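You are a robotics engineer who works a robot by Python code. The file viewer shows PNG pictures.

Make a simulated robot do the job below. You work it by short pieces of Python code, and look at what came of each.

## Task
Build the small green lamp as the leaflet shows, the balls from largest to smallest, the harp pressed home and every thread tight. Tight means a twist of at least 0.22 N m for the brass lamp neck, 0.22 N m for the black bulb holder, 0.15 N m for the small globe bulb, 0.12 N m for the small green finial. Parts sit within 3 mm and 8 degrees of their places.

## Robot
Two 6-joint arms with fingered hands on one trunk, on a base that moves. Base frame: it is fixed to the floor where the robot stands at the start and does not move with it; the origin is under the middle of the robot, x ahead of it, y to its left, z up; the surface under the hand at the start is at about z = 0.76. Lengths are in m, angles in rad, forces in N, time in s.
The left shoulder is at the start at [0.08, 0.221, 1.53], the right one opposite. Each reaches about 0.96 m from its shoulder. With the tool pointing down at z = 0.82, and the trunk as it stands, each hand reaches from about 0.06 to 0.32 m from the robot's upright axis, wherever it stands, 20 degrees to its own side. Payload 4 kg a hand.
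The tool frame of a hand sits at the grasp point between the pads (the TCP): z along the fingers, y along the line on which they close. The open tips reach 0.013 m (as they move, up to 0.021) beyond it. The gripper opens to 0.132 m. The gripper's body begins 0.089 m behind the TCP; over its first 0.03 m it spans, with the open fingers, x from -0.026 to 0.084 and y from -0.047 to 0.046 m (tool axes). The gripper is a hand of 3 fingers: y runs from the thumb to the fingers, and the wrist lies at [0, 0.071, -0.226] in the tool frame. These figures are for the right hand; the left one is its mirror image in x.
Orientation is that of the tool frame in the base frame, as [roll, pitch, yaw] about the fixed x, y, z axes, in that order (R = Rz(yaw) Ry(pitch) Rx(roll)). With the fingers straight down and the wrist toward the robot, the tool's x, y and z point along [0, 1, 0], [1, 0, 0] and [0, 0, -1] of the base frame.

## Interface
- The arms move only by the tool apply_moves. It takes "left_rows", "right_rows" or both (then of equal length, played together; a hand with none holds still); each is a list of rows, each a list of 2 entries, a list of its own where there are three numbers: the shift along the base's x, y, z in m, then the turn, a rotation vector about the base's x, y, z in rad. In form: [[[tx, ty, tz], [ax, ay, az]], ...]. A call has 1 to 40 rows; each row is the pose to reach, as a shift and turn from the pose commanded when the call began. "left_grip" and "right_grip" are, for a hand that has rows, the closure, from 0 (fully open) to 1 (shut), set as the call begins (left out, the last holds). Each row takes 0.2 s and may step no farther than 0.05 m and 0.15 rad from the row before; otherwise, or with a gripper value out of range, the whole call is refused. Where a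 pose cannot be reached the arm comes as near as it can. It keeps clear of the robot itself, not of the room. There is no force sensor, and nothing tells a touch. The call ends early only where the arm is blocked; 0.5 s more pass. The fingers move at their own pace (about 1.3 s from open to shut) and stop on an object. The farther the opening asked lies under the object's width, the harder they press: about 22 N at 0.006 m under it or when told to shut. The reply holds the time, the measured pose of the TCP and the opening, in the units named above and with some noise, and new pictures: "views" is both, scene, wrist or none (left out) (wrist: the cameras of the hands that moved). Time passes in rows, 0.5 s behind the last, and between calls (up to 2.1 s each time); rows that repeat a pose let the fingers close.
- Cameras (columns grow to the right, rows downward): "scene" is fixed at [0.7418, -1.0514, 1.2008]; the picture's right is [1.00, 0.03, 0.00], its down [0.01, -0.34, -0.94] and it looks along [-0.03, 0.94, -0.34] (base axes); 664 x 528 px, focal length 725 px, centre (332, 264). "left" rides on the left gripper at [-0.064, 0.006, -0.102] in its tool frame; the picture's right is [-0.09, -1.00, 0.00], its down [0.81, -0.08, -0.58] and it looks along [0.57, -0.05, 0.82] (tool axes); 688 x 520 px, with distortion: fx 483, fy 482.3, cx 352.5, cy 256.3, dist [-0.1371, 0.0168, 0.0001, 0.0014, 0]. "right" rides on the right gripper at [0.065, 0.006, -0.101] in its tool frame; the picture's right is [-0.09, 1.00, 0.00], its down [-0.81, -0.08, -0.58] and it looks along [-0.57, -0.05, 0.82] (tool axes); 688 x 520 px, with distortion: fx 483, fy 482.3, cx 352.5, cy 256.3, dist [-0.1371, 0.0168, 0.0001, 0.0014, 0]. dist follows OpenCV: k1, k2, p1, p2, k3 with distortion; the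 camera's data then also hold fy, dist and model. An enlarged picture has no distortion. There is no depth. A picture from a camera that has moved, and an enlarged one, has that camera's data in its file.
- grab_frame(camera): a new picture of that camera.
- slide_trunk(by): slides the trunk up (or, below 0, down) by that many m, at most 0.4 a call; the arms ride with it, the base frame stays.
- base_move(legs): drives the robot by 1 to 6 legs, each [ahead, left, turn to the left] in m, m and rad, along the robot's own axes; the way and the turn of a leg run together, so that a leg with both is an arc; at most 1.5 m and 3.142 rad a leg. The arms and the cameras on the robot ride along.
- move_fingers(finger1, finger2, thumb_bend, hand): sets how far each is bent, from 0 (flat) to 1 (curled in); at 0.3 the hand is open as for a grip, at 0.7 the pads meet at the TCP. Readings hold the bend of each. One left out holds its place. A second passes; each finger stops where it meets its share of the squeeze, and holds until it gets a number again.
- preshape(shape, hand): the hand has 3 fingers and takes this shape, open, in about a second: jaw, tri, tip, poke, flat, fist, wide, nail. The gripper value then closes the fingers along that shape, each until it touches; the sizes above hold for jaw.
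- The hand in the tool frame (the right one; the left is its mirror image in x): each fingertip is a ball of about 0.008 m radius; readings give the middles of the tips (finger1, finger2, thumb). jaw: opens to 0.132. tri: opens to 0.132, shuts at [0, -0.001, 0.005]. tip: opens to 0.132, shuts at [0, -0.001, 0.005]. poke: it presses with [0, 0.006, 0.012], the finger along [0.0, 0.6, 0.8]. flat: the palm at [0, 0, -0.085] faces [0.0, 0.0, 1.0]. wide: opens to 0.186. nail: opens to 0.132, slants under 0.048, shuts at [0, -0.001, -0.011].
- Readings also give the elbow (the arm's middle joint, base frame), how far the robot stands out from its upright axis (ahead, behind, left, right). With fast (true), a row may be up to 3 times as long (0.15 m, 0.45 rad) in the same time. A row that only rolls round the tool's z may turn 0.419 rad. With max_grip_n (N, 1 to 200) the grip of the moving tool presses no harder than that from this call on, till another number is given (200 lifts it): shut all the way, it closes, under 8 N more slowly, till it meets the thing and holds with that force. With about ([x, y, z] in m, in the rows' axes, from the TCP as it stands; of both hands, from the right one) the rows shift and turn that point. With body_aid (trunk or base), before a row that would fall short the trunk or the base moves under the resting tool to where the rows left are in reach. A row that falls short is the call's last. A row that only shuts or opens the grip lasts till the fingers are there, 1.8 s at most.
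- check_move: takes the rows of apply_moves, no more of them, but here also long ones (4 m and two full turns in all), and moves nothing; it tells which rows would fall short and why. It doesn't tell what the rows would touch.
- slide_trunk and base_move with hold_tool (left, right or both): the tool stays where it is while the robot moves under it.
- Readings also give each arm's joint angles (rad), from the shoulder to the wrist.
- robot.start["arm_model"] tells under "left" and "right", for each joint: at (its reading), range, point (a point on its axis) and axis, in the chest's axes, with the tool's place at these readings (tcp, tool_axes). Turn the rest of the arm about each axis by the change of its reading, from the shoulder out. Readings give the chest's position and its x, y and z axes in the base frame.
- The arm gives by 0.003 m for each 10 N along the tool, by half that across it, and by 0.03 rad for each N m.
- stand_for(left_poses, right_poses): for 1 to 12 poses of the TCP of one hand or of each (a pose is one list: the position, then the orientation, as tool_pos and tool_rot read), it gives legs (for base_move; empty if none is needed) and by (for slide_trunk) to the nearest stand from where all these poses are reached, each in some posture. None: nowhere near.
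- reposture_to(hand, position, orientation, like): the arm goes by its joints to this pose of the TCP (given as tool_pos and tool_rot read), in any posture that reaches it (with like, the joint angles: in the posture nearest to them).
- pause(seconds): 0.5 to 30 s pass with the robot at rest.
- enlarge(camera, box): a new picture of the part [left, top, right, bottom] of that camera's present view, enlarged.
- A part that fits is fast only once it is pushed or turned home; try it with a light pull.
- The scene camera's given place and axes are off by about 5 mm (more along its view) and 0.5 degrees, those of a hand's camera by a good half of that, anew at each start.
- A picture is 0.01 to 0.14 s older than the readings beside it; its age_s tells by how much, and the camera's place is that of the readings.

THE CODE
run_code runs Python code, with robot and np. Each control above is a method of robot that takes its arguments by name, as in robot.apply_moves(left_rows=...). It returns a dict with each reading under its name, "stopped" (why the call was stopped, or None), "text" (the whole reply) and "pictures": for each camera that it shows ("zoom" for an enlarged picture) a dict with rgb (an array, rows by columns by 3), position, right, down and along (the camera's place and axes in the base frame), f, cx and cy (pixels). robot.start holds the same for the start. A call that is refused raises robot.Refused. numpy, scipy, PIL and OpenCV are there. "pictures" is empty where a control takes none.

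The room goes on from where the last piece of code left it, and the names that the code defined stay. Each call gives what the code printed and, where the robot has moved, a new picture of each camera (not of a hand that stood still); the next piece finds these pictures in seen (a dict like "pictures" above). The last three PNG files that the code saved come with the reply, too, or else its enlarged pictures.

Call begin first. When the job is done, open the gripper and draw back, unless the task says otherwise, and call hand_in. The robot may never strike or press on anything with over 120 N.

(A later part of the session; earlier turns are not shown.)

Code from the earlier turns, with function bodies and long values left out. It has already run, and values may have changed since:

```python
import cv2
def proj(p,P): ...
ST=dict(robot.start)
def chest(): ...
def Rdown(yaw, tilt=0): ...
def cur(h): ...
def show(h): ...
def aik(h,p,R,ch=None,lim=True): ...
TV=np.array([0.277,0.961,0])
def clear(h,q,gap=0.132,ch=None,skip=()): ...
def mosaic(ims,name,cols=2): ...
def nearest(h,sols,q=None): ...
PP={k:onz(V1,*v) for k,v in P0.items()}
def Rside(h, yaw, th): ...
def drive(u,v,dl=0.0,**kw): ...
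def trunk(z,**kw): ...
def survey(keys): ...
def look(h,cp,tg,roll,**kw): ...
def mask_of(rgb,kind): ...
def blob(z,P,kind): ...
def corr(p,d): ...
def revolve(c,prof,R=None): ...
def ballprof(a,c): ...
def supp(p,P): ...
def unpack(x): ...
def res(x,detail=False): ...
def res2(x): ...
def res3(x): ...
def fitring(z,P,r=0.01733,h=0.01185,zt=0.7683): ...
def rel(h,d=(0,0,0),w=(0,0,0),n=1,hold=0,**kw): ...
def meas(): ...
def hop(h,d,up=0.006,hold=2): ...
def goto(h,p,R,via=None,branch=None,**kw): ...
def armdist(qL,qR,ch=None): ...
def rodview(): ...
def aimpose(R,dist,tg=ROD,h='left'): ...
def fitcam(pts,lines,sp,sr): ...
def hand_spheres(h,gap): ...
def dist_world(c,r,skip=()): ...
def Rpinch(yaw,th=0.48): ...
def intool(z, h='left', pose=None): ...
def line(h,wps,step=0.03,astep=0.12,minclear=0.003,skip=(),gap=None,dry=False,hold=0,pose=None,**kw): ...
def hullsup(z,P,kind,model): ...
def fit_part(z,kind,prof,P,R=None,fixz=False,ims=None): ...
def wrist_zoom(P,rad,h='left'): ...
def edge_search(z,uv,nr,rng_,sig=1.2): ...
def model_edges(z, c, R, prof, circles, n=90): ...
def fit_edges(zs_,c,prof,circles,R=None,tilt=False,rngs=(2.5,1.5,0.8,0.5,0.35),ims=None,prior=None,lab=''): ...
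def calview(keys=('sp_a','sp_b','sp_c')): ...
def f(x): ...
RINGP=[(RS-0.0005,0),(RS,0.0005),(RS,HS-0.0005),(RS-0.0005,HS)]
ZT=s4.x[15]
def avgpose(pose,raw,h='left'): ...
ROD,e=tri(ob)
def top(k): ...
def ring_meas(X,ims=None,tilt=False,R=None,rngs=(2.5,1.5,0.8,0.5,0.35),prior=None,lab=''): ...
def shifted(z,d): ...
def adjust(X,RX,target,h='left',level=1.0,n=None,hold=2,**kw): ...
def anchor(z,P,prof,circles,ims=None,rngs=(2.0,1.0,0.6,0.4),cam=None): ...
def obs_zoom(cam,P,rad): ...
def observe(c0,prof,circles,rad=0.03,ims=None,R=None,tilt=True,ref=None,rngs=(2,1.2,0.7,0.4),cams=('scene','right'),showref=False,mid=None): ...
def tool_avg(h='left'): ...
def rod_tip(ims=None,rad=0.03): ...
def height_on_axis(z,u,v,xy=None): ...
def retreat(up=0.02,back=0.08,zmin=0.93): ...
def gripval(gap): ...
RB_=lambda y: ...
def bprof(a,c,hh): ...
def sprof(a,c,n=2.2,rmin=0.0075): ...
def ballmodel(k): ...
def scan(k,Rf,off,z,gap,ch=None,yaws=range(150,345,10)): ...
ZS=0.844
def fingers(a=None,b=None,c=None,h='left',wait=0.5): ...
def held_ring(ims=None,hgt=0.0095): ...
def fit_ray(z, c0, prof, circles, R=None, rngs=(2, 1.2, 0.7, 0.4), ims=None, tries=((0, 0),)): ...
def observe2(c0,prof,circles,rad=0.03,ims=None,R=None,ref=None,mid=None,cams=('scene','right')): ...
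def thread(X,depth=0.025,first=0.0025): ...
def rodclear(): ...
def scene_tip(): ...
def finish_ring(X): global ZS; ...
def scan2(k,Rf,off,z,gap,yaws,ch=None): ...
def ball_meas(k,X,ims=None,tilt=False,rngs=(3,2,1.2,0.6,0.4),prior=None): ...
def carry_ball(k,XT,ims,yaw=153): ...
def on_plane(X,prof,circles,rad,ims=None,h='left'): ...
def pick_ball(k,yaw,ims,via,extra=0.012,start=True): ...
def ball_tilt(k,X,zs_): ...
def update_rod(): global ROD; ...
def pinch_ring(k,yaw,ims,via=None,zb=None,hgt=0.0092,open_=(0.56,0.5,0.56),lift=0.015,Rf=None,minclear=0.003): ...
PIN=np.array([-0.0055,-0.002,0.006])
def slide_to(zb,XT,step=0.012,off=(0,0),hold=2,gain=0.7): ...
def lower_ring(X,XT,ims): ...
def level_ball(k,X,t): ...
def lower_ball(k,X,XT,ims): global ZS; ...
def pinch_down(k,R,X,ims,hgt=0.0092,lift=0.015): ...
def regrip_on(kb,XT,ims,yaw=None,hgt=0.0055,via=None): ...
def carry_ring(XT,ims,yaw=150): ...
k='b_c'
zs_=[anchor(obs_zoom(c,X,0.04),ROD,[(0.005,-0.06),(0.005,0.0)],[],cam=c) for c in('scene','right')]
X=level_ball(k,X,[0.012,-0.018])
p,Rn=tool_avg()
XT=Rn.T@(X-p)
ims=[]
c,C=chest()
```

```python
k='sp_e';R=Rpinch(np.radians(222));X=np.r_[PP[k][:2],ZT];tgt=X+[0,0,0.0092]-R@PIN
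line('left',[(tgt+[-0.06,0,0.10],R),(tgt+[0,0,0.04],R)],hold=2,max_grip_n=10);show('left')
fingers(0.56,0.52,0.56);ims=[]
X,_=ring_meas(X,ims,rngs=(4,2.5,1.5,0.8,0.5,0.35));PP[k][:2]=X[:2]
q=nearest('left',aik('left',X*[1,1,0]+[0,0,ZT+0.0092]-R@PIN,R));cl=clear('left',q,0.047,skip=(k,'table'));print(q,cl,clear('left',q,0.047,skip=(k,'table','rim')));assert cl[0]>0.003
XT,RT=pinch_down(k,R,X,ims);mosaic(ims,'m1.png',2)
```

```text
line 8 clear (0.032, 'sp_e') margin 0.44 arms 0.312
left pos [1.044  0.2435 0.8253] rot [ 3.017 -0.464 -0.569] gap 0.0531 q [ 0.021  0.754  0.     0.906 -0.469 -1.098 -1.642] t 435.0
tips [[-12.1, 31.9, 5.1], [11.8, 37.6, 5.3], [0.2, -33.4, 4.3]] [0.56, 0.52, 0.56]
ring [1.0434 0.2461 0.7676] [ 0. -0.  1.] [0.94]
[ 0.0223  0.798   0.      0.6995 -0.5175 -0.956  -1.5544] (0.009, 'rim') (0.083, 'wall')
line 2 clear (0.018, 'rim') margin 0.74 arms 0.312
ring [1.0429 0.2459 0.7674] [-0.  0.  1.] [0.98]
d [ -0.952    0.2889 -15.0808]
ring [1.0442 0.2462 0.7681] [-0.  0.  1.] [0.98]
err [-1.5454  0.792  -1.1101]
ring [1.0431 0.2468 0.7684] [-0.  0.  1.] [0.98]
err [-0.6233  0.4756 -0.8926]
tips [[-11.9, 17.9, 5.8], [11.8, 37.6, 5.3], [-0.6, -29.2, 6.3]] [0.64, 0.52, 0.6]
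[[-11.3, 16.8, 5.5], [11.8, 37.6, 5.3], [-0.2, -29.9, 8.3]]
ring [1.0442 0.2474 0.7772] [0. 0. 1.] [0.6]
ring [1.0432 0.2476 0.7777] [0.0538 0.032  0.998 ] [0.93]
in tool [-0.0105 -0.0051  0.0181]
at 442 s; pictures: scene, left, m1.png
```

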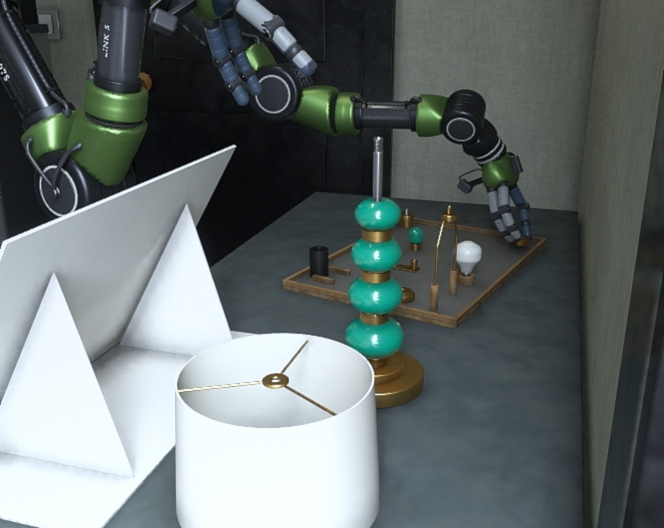

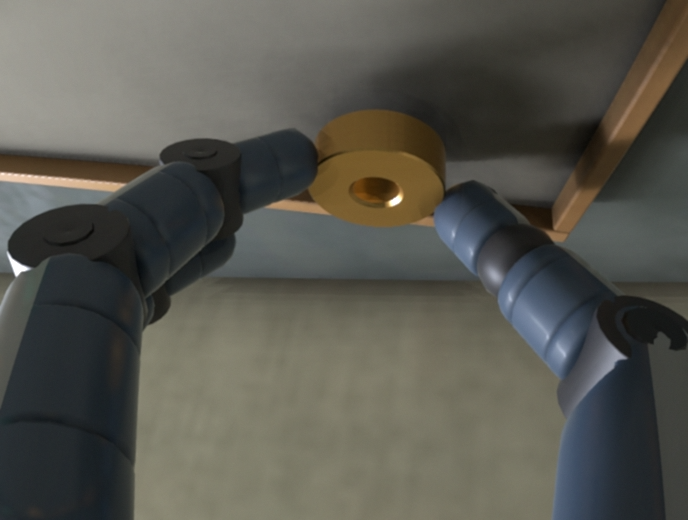

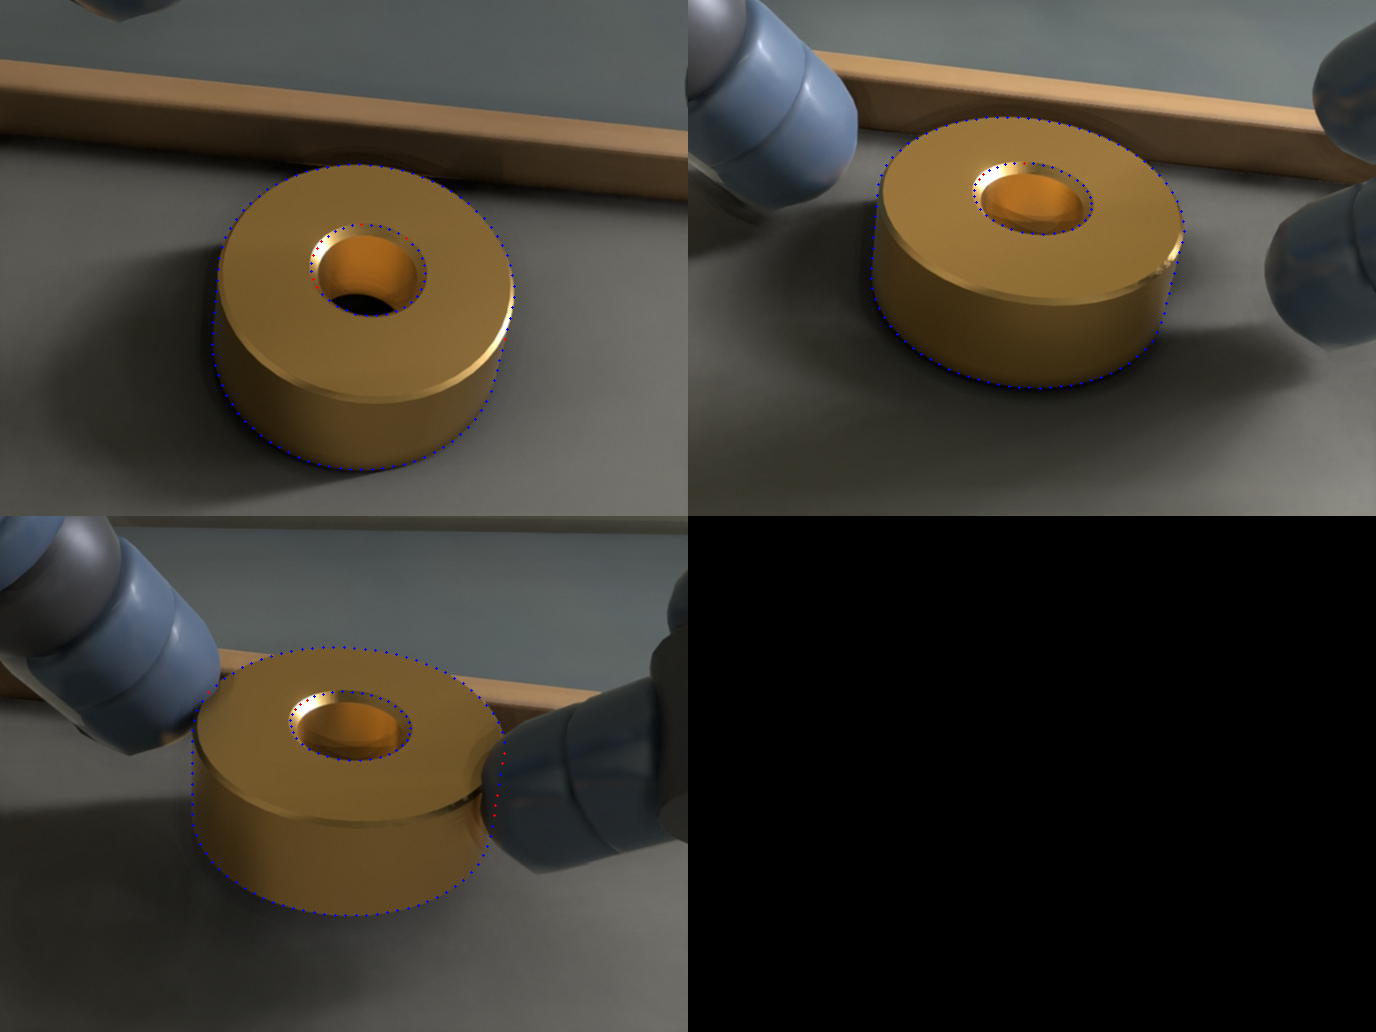

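```python
PP['b_b'][:2]=[0.7958,0.2293];ims=[];p,Rn=cur('left')
XT,RT=regrip_on('b_b',XT,ims,yaw=235,via=[(p+[0,0,0.03],Rn),(p+[-0.05,0,0.06],Rn)]);print(XT)
p,Rn=cur('left');line('left',[(p+[0,0,0.04],Rn),([0.80,0.20,0.96],Rpinch(np.radians(205)))],hold=1)
c,C=chest()
for dv in np.linspace(0,-0.16,5): print([clear(h,ST[h+'_joint angles'],ST[h+'_finger_gap'],(c+TV*dv,C)) for h in('left','right')])
r=drive(0.11,0.115);show('left');show('right');mosaic(ims,'m1.png',2)
```

```text
line 15 clear (0.028, 'fin') margin 0.30 arms 0.281
d [-0.5067 -1.7787 -8.2948]
tips [[-12.0, 31.7, 6.5], [11.8, 39.8, 5.3], [-0.4, -35.1, 4.4]] [0.56, 0.5, 0.55]
ring [0.798  0.2288 0.7974] [-0. -0.  1.] [0.93]
d [ 3.6829  5.3956 -8.5226]
ring [0.7962 0.2303 0.7965] [-0. -0.  1.] [0.92]
err [0.2759 0.7121 0.7103]
tips [[-12.5, 24.7, 6.9], [11.8, 39.8, 5.3], [-0.1, -20.3, 6.5]] [0.59, 0.5, 0.65]
[[-12.5, 24.7, 6.9], [11.8, 39.8, 5.3], [-0.1, -20.3, 6.5]]
ring [0.795  0.2264 0.8111] [-0. -0.  1.] [0.79]
ring [0.7951 0.2264 0.811 ] [-0.0062 -0.0065  1.    ] [0.94]
[-0.0076  0.0034  0.0116]
line 7 clear (0.03, 'b_b') margin 0.29 arms 0.285
[(0.139, 'fin'), (0.043, 'board')]
[(0.142, 'table'), (0.043, 'board')]
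[(0.139, 'holder'), (0.043, 'board')]
[(0.127, 'harp'), (0.043, 'board')]
[(0.11, 'harp'), (0.043, 'board')]
stopped None u,v 0.10742459999999998 0.11985219999999999 dl 0.0006344988771460613
left pos [0.7558 0.0505 0.959 ] rot [ 3.017 -0.462 -0.86 ] gap 0.0319 q [-0.152  0.316  0.     2.07  -0.351 -1.728 -2.032] t 456.1
right pos [ 0.5994 -0.3327  1.1142] rot [-2.828  0.479 -2.395] gap 0.1318 q [ 0.188  0.435  0.     2.443 -0.066 -1.792 -2.573] t 456.1
at 456 s; pictures: scene, right, left, m1.png
```

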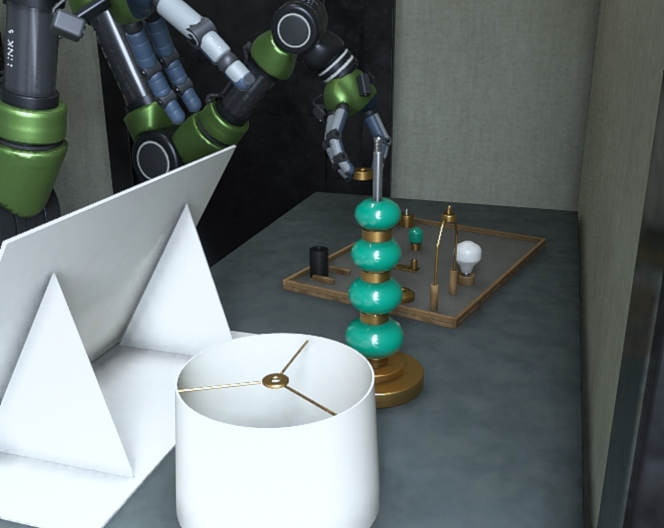

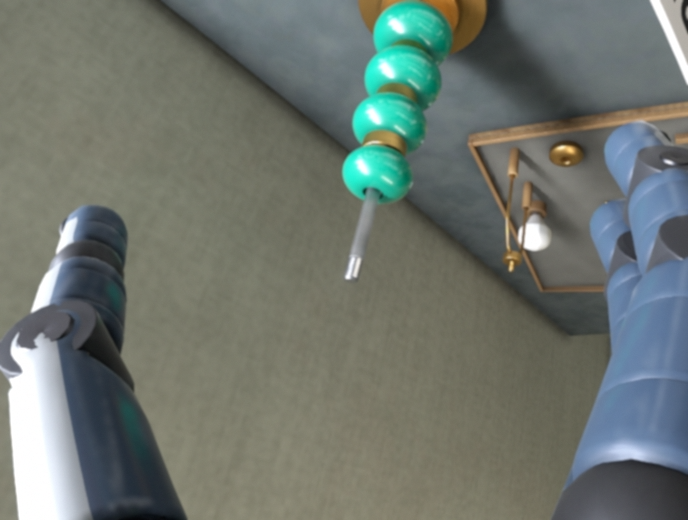

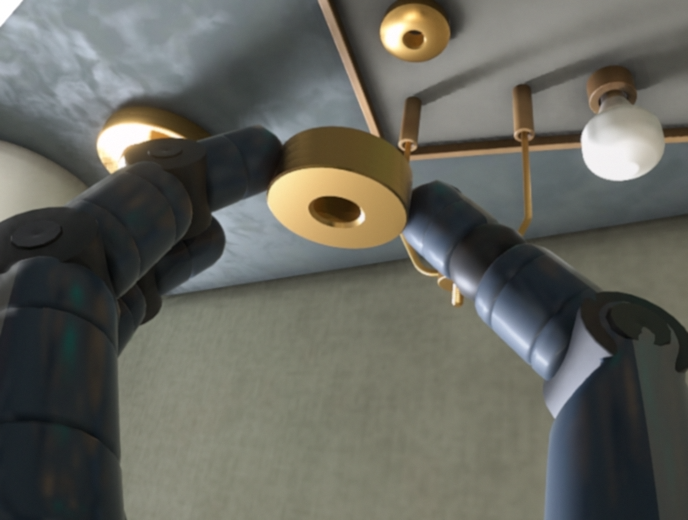

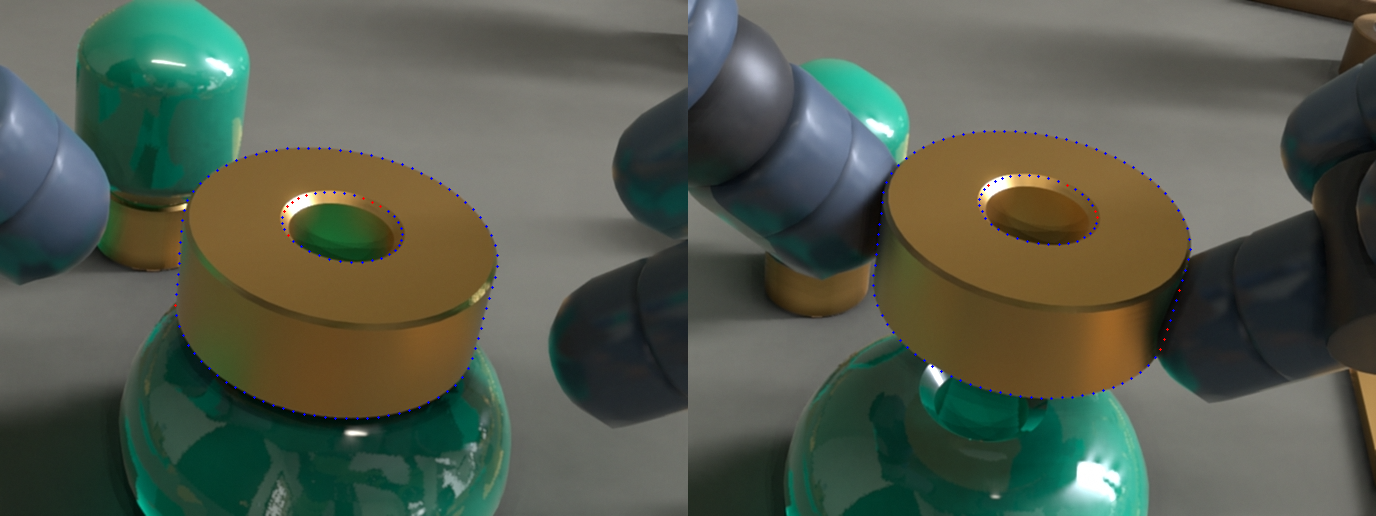

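```python
def over_rod(XT,ims,yaw=150):
    R=Rpinch(np.radians(yaw));tgt=ROD+[0,0,0.010]-R@XT
    line('left',[([0.78,0.0,1.05],Rpinch(np.radians(188))),(tgt+[0,0.06,0.015],R),(tgt,R)],step=0.03,astep=0.1,hold=2,minclear=-0.01)
    p,Rn=cur('left');X,RX=ring_meas(p+Rn@XT,tilt=True,rngs=(1.5,1.0,0.6,0.4,0.3));XT=Rn.T@(X-p)
    X=observe2(X,RINGP,[],R=RX);adjust(X,RX,ROD+[0,0,0.004])
    X=observe2(ROD+[0,0,0.004],RINGP,[],ims=ims)
    if np.linalg.norm((X-ROD)[:2])>0.0011: rel('left',ROD+[0,0,0.004]-X,hold=2);X=observe2(ROD+[0,0,0.004],RINGP,[])
    return X,XT
ims=[];X,XT=over_rod(XT,ims);lower_ring(X,XT,ims);mosaic(ims,'m1.png',2)
scan2('b_b',lambda y:Rside('left',y,0.47),np.array([0,0,0.005]),ZT+0.0145,0.06,range(190,300,10))
scan2('b_b',Rdown,np.array([0,0,0.005]),ZT+0.0145,0.06,range(190,300,10))
```

```text
line 14 clear (0.015, 'rod') margin 0.19 arms 0.148
ring [ 0.7616 -0.2592  1.068 ] [-0.0048  0.0083  1.    ] [0.98]
scene anchor 0.06 [0.3]; right anchor 0.33 [0.24]; part - ref [-2.99 -2.02  8.81] z2 7.2 [0.71, 0.74]
scene anchor 0.12 [0.31]; right anchor -0.50 [0.54]; part - ref [ 0.03 -0.19  4.31] z2 2.8 [0.83, 0.78]
rod clearance 0.0133
None
ring [ 0.765  -0.2581  1.0356] [0.0005 0.0173 0.9999] [0.94]
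now [ -0.9  -0.  994.8] (0.092, 'board')
tip [0.08 0.04 0.1 ] 0.79
[ 0.7637 -0.2588  0.9945] 0.77
tips [[-11.7, 36.6, 5.5], [11.2, 44.6, 4.9], [-0.2, -36.8, 4.1]] [0.53, 0.48, 0.53]
line 8 clear (0.095, 'board') margin 0.40 arms 0.142
seated at [ 0.7645 -0.2584  0.9888] 0.85
rod moved [0.04 0.15 0.  ] 0.82
190 (-0.005, 'fin') m 0.08 | 200 (0.002, 'fin') m 0.30 | 210 (0.007, 'fin') m 0.54 | 220 (0.013, 'fin') m 0.75 | 230 (0.019, 'fin') m 0.74 | 240 (0.019, 'saddle2') m 0.74 | 250 (0.019, 'saddle2') m 0.65 | 260 (0.015, 'saddle2') m 0.53 | 270 (0.011, 'saddle2') m 0.39 | 280 (0.01, 'saddle2') m 0.26 | 290 (0.012, 'saddle2') m 0.13 | 
190 (-0.011, 'fin') m 0.16 | 200 (-0.007, 'fin') m 0.35 | 210 (0.0, 'fin') m 0.53 | 220 (0.008, 'fin') m 0.58 | 230 (0.016, 'fin') m 0.49 | 240 (0.016, 'saddle2') m 0.40 | 250 (0.017, 'saddle2') m 0.30 | 260 (0.017, 'saddle2') m 0.20 | 270 (0.016, 'saddle2') m 0.11 | 280 (0.017, 'saddle2') m 0.01 |
at 469 s; pictures: scene, left, m1.png
```

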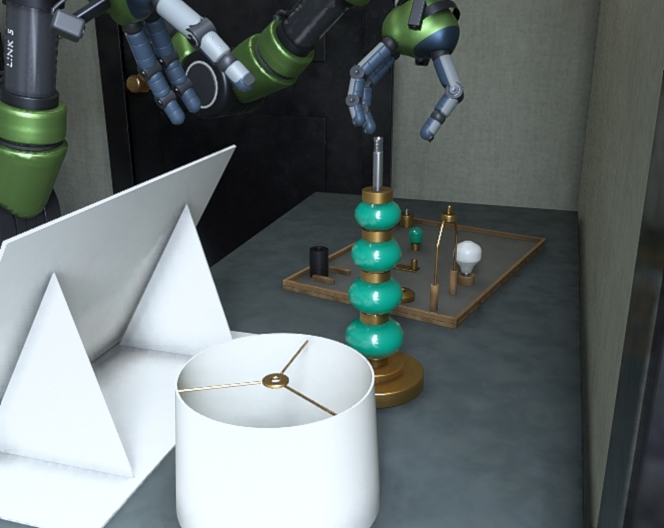

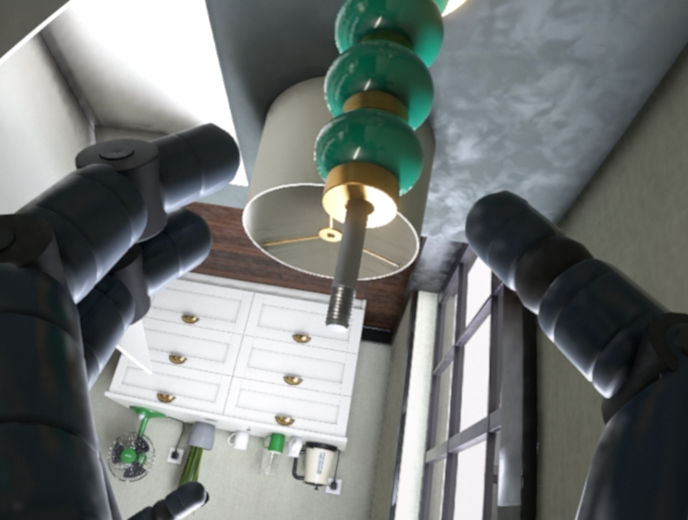

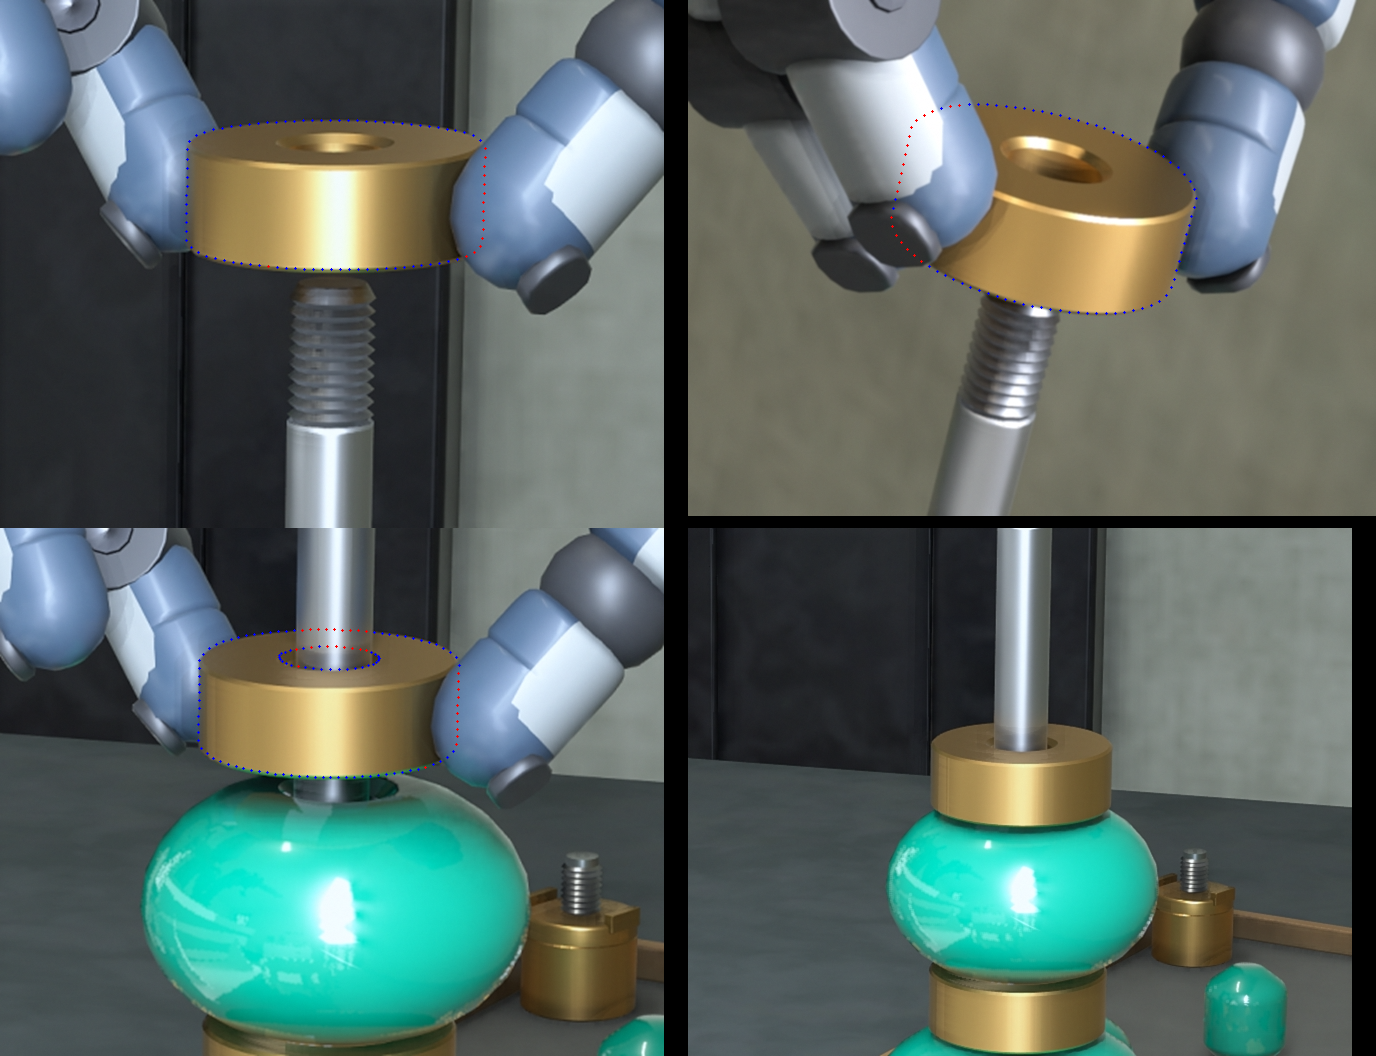

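```python
RB_=lambda y:Rside('left',np.radians(y),0.15)
print([(y,[np.round(q,2) for q in aik('left',ROD+[0,0,0.03],RB_(y)) if q[5]<0]) for y in(160,170,180)])
k='b_b';PP[k][:2]=[0.7955,0.2285];ims=[]
XT=pick_ball(k,232,ims,[([0.80,-0.04,1.05],RB_(190)),([0.80,0.15,0.96],RB_(210))],extra=0.016);X=carry_ball(k,XT,ims,yaw=170)
zs_=[anchor(obs_zoom(c,X,0.04),ROD,[(0.005,-0.06),(0.005,0.0)],[],cam=c) for c in('scene','right')];t=ball_tilt(k,X,zs_)
mosaic(ims,'m1.png',2)
```

```text
[(160, [array([-0.55,  1.06,  0.  ,  1.14, -0.2 , -1.51, -2.66])]), (170, [array([-0.57,  1.07,  0.  ,  1.13, -0.32, -1.55, -2.51])]), (180, [array([-0.59,  1.08,  0.  ,  1.1 , -0.43, -1.59, -2.35])])]
line 20 clear (0.04, 'fin') margin 0.22 arms 0.199
line 3 clear (0.02, 'fin') margin 0.43 arms 0.312
0.0617
on plane [0.796  0.2284 0.7811] 0.79
d [ -0.305   -1.2651 -29.6959]
0.04 [[-12.3, 26.5, 4.8], [12.1, 28.0, 5.2], [0.1, -27.2, 3.4]]
ball [0.7966 0.2275 0.7986] [0.161  0.1081 0.981 ] [0.54]
in tool [0.0021 0.0008 0.0058]
line 24 clear (0.027, 'fin') margin 0.17 arms 0.130
scene anchor 0.04 [0.5]; right anchor 0.35 [0.5]; part - ref [ 0.55 -1.88 27.02] z2 25.4 [0.74, 0.74]
scene anchor 0.01 [0.51]; right anchor 0.23 [0.67]; part - ref [ 0.03  1.12 18.01] z2 16.2 [0.75, 0.69]
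scene anchor 0.00 [0.26]; right anchor 0.24 [0.41]; 0.81 0.64; 0.68 1.0; tilt [ 0.0196 -0.0294]
at 487 s; pictures: scene, left, m1.png
```

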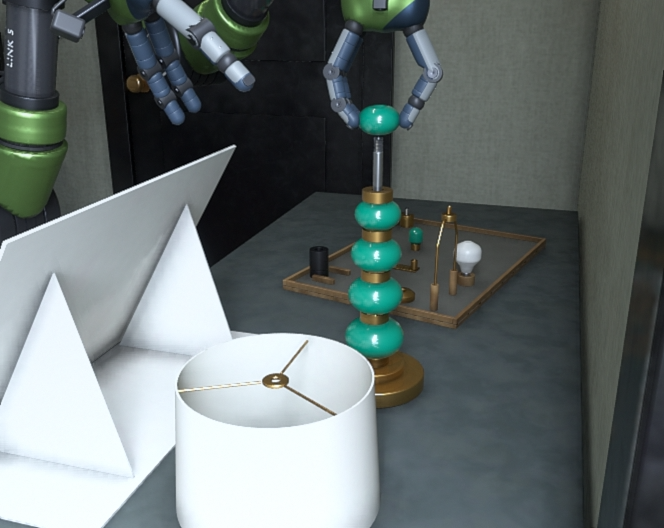

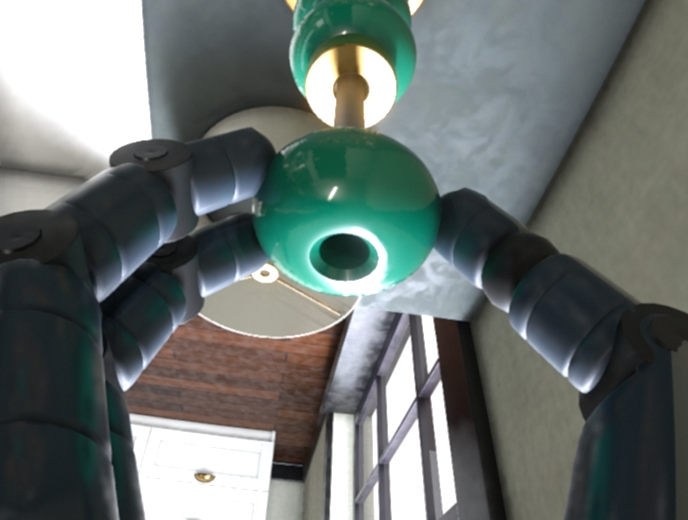

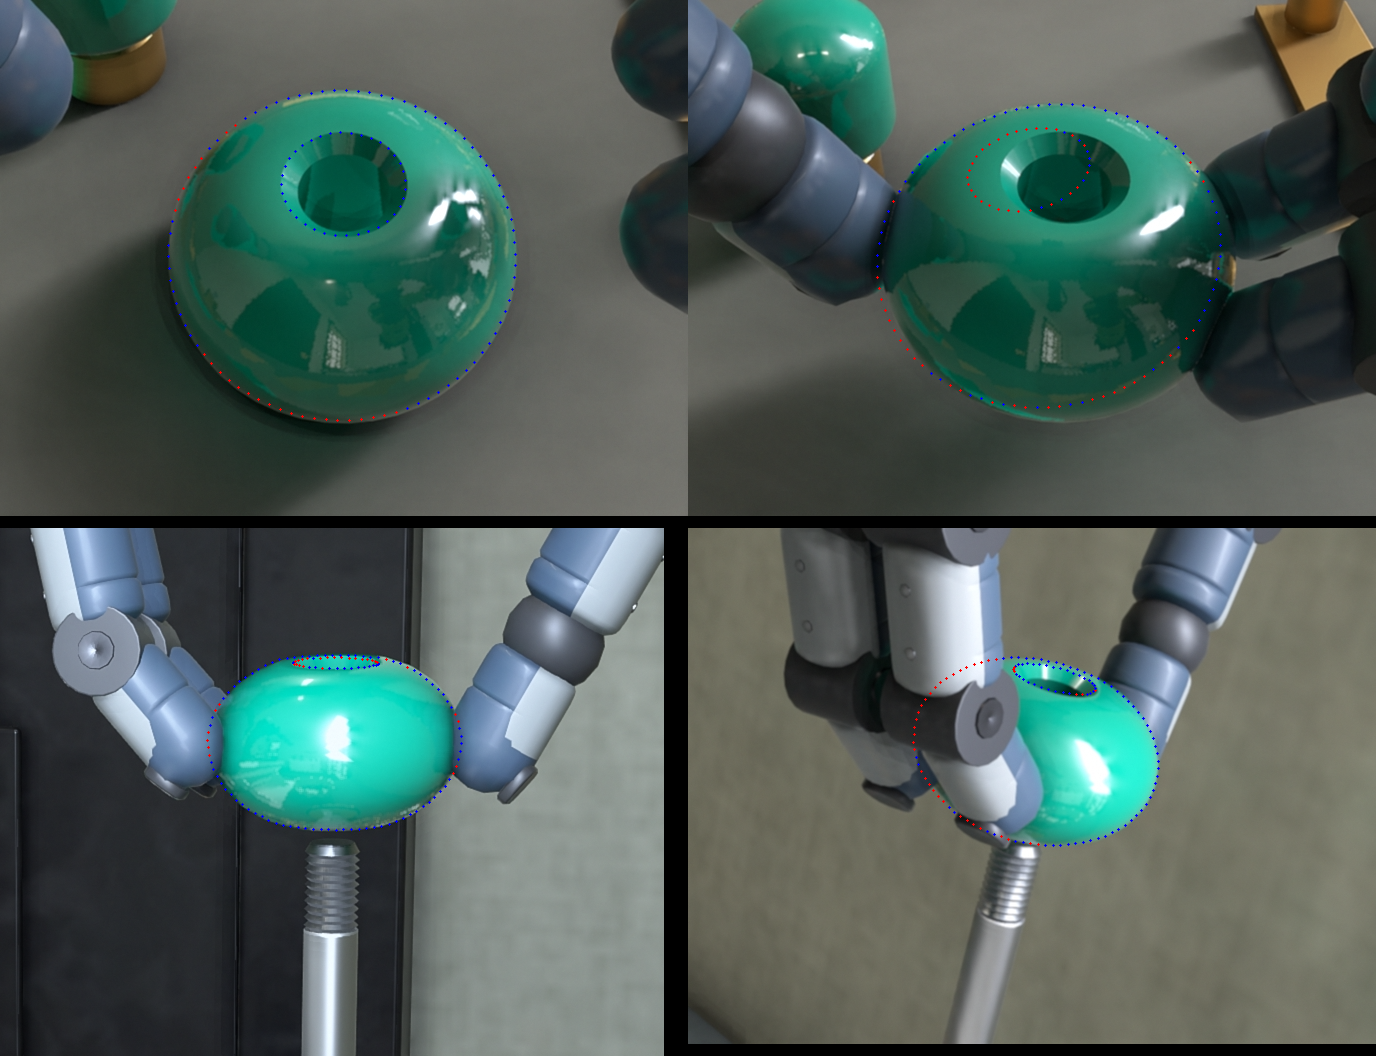

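```python
X=level_ball(k,X,[0.012,-0.022]);p,Rn=tool_avg();XT=Rn.T@(X-p);print(XT)
ims=[];lower_ball(k,X,XT,ims);mosaic(ims,'m1.png',2);print(ZS)
PP['cap'][:2]=[0.8150,-0.0015]
scan2('cap',Rdown,np.array([0,0,0.005]),ZT+0.009,0.056,range(150,300,10))
```

```text
scene anchor 0.06 [0.46]; right anchor 0.16 [0.64]; part - ref [-1.2  -0.01 17.8 ] z2 16.3 [0.72, 0.79]
[0.0008 0.0027 0.004 ]
rod clearance -0.0182
hand est - seen [0. 0. 0.]
None
tip [0.01 0.02 0.06] 0.59
on rod [-0.5  0.6  1.8] 0.71
now [  -0.3    1.  1019.2] (0.08, 'board')
tip [0.01 0.02 0.05] 0.73
gap 0.004945522840223093 0.74
line 8 clear (0.086, 'board') margin 0.36 arms 0.120
rod moved [-0.   -0.01  0.  ] 0.82
seated [ 0.7646 -0.2582  1.015 ] 0.00011467389683472717 0.81
1.0291710799318048
160 (-0.012, 'harp') m 0.01 | 170 (-0.012, 'harp') m 0.23 | 180 (-0.012, 'harp') m 0.43 | 190 (-0.012, 'harp') m 0.62 | 200 (-0.004, 'harp') m 0.69 | 210 (-0.001, 'harp') m 0.60 | 220 (-0.001, 'rim') m 0.51 | 230 (-0.003, 'harp') m 0.43 | 240 (-0.006, 'harp') m 0.34 | 250 (-0.007, 'harp') m 0.26 | 260 (-0.006, 'harp') m 0.19 | 270 (-0.004, 'harp') m 0.13 | 280 (0.0, 'harp') m 0.10 | 290 (-0.003, 'harp') m 0.11 |
at 496 s; pictures: scene, left, m1.png
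```

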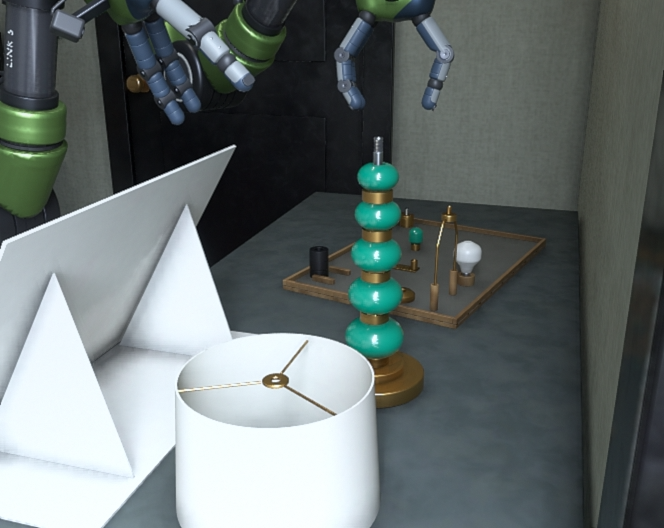

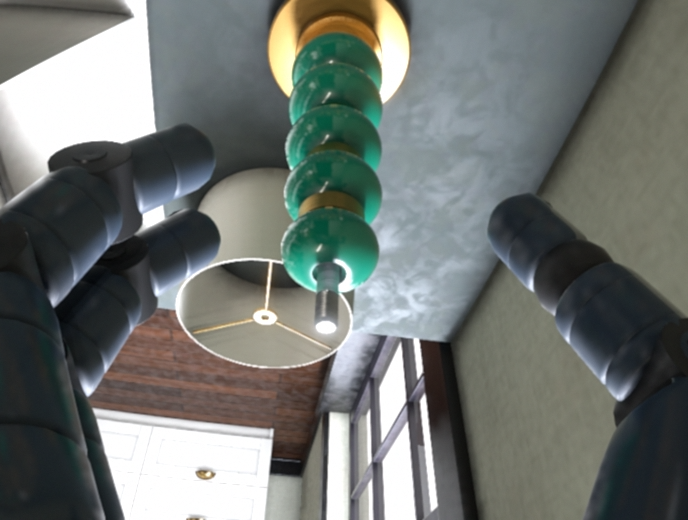

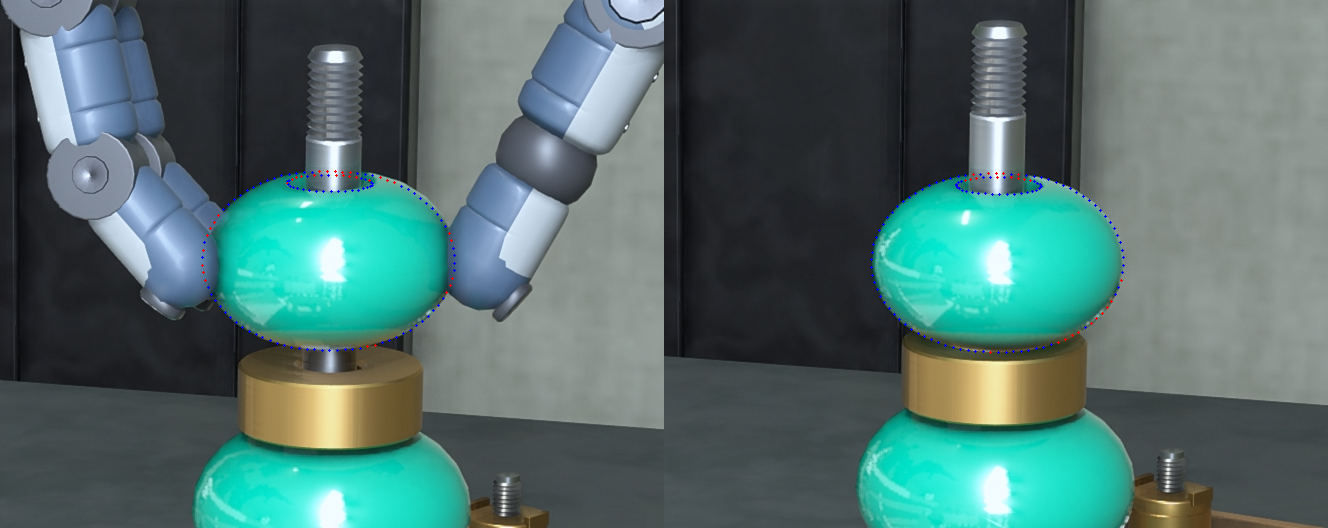

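```python
def gridded(z,P,step=0.005,span=(-0.03,0.03,0,0.08),rot=None):
    # draws a millimetre grid in the vertical plane through P that faces the camera
    im=z['rgb'].copy();u=(np.array(P)-z['position'])*[1,1,0];u/=np.linalg.norm(u);n=np.cross(u,[0,0,1.])
    for a in np.arange(span[0],span[1]+1e-9,step):
        for b in np.arange(span[2],span[3]+1e-9,step):
            uv=proj(z,np.array(P)+n*a+[0,0,b]);big=abs(round(a/0.01)*0.01-a)<1e-6 and abs(round(b/0.01)*0.01-b)<1e-6
            if np.abs(uv).max()<2000: cv2.circle(im,(int(uv[0]),int(uv[1])),2 if big else 1,(255,0,0) if abs(a)>1e-6 else (255,255,0),-1)
    return np.ascontiguousarray(np.rot90(im,2)) if np.array(z['down'])[2]>0 else im
SZ={k:obs_zoom('scene',np.r_[PP[k][:2],ZT+hh],rad) for k,hh,rad in(('neck',0.02,0.03),('holder',0.025,0.035),('bulb',0.035,0.048),('fin',0.02,0.03),('harp',0.07,0.085))}
line('left',[([0.76,0.0,1.02],Rside('left',np.radians(195),0.3)),([0.74,0.10,0.90],Rside('left',np.radians(205),0.5))],hold=2,grip=0.2)
TV1={}
def wz(P,rad):
    p,Rn=tool_avg();p0,_=cur('left');return shifted(wrist_zoom(P,rad),p-p0)
for kk,hh,rad in(('cap',0.008,0.03),('harp',0.07,0.085),('bulb',0.035,0.045)):
    try: TV1[kk]=wz(np.r_[PP[kk][:2],ZT+hh],rad)
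    except Exception as e: print(kk,e)
mosaic([SZ[k]['rgb'] for k in SZ]+[np.rot90(z['rgb'],2) for z in TV1.values()],'m1.png',3)
```

```text
line 13 clear (0.062, 'holder') margin 0.23 arms 0.180
at 500 s; pictures: scene, left
```

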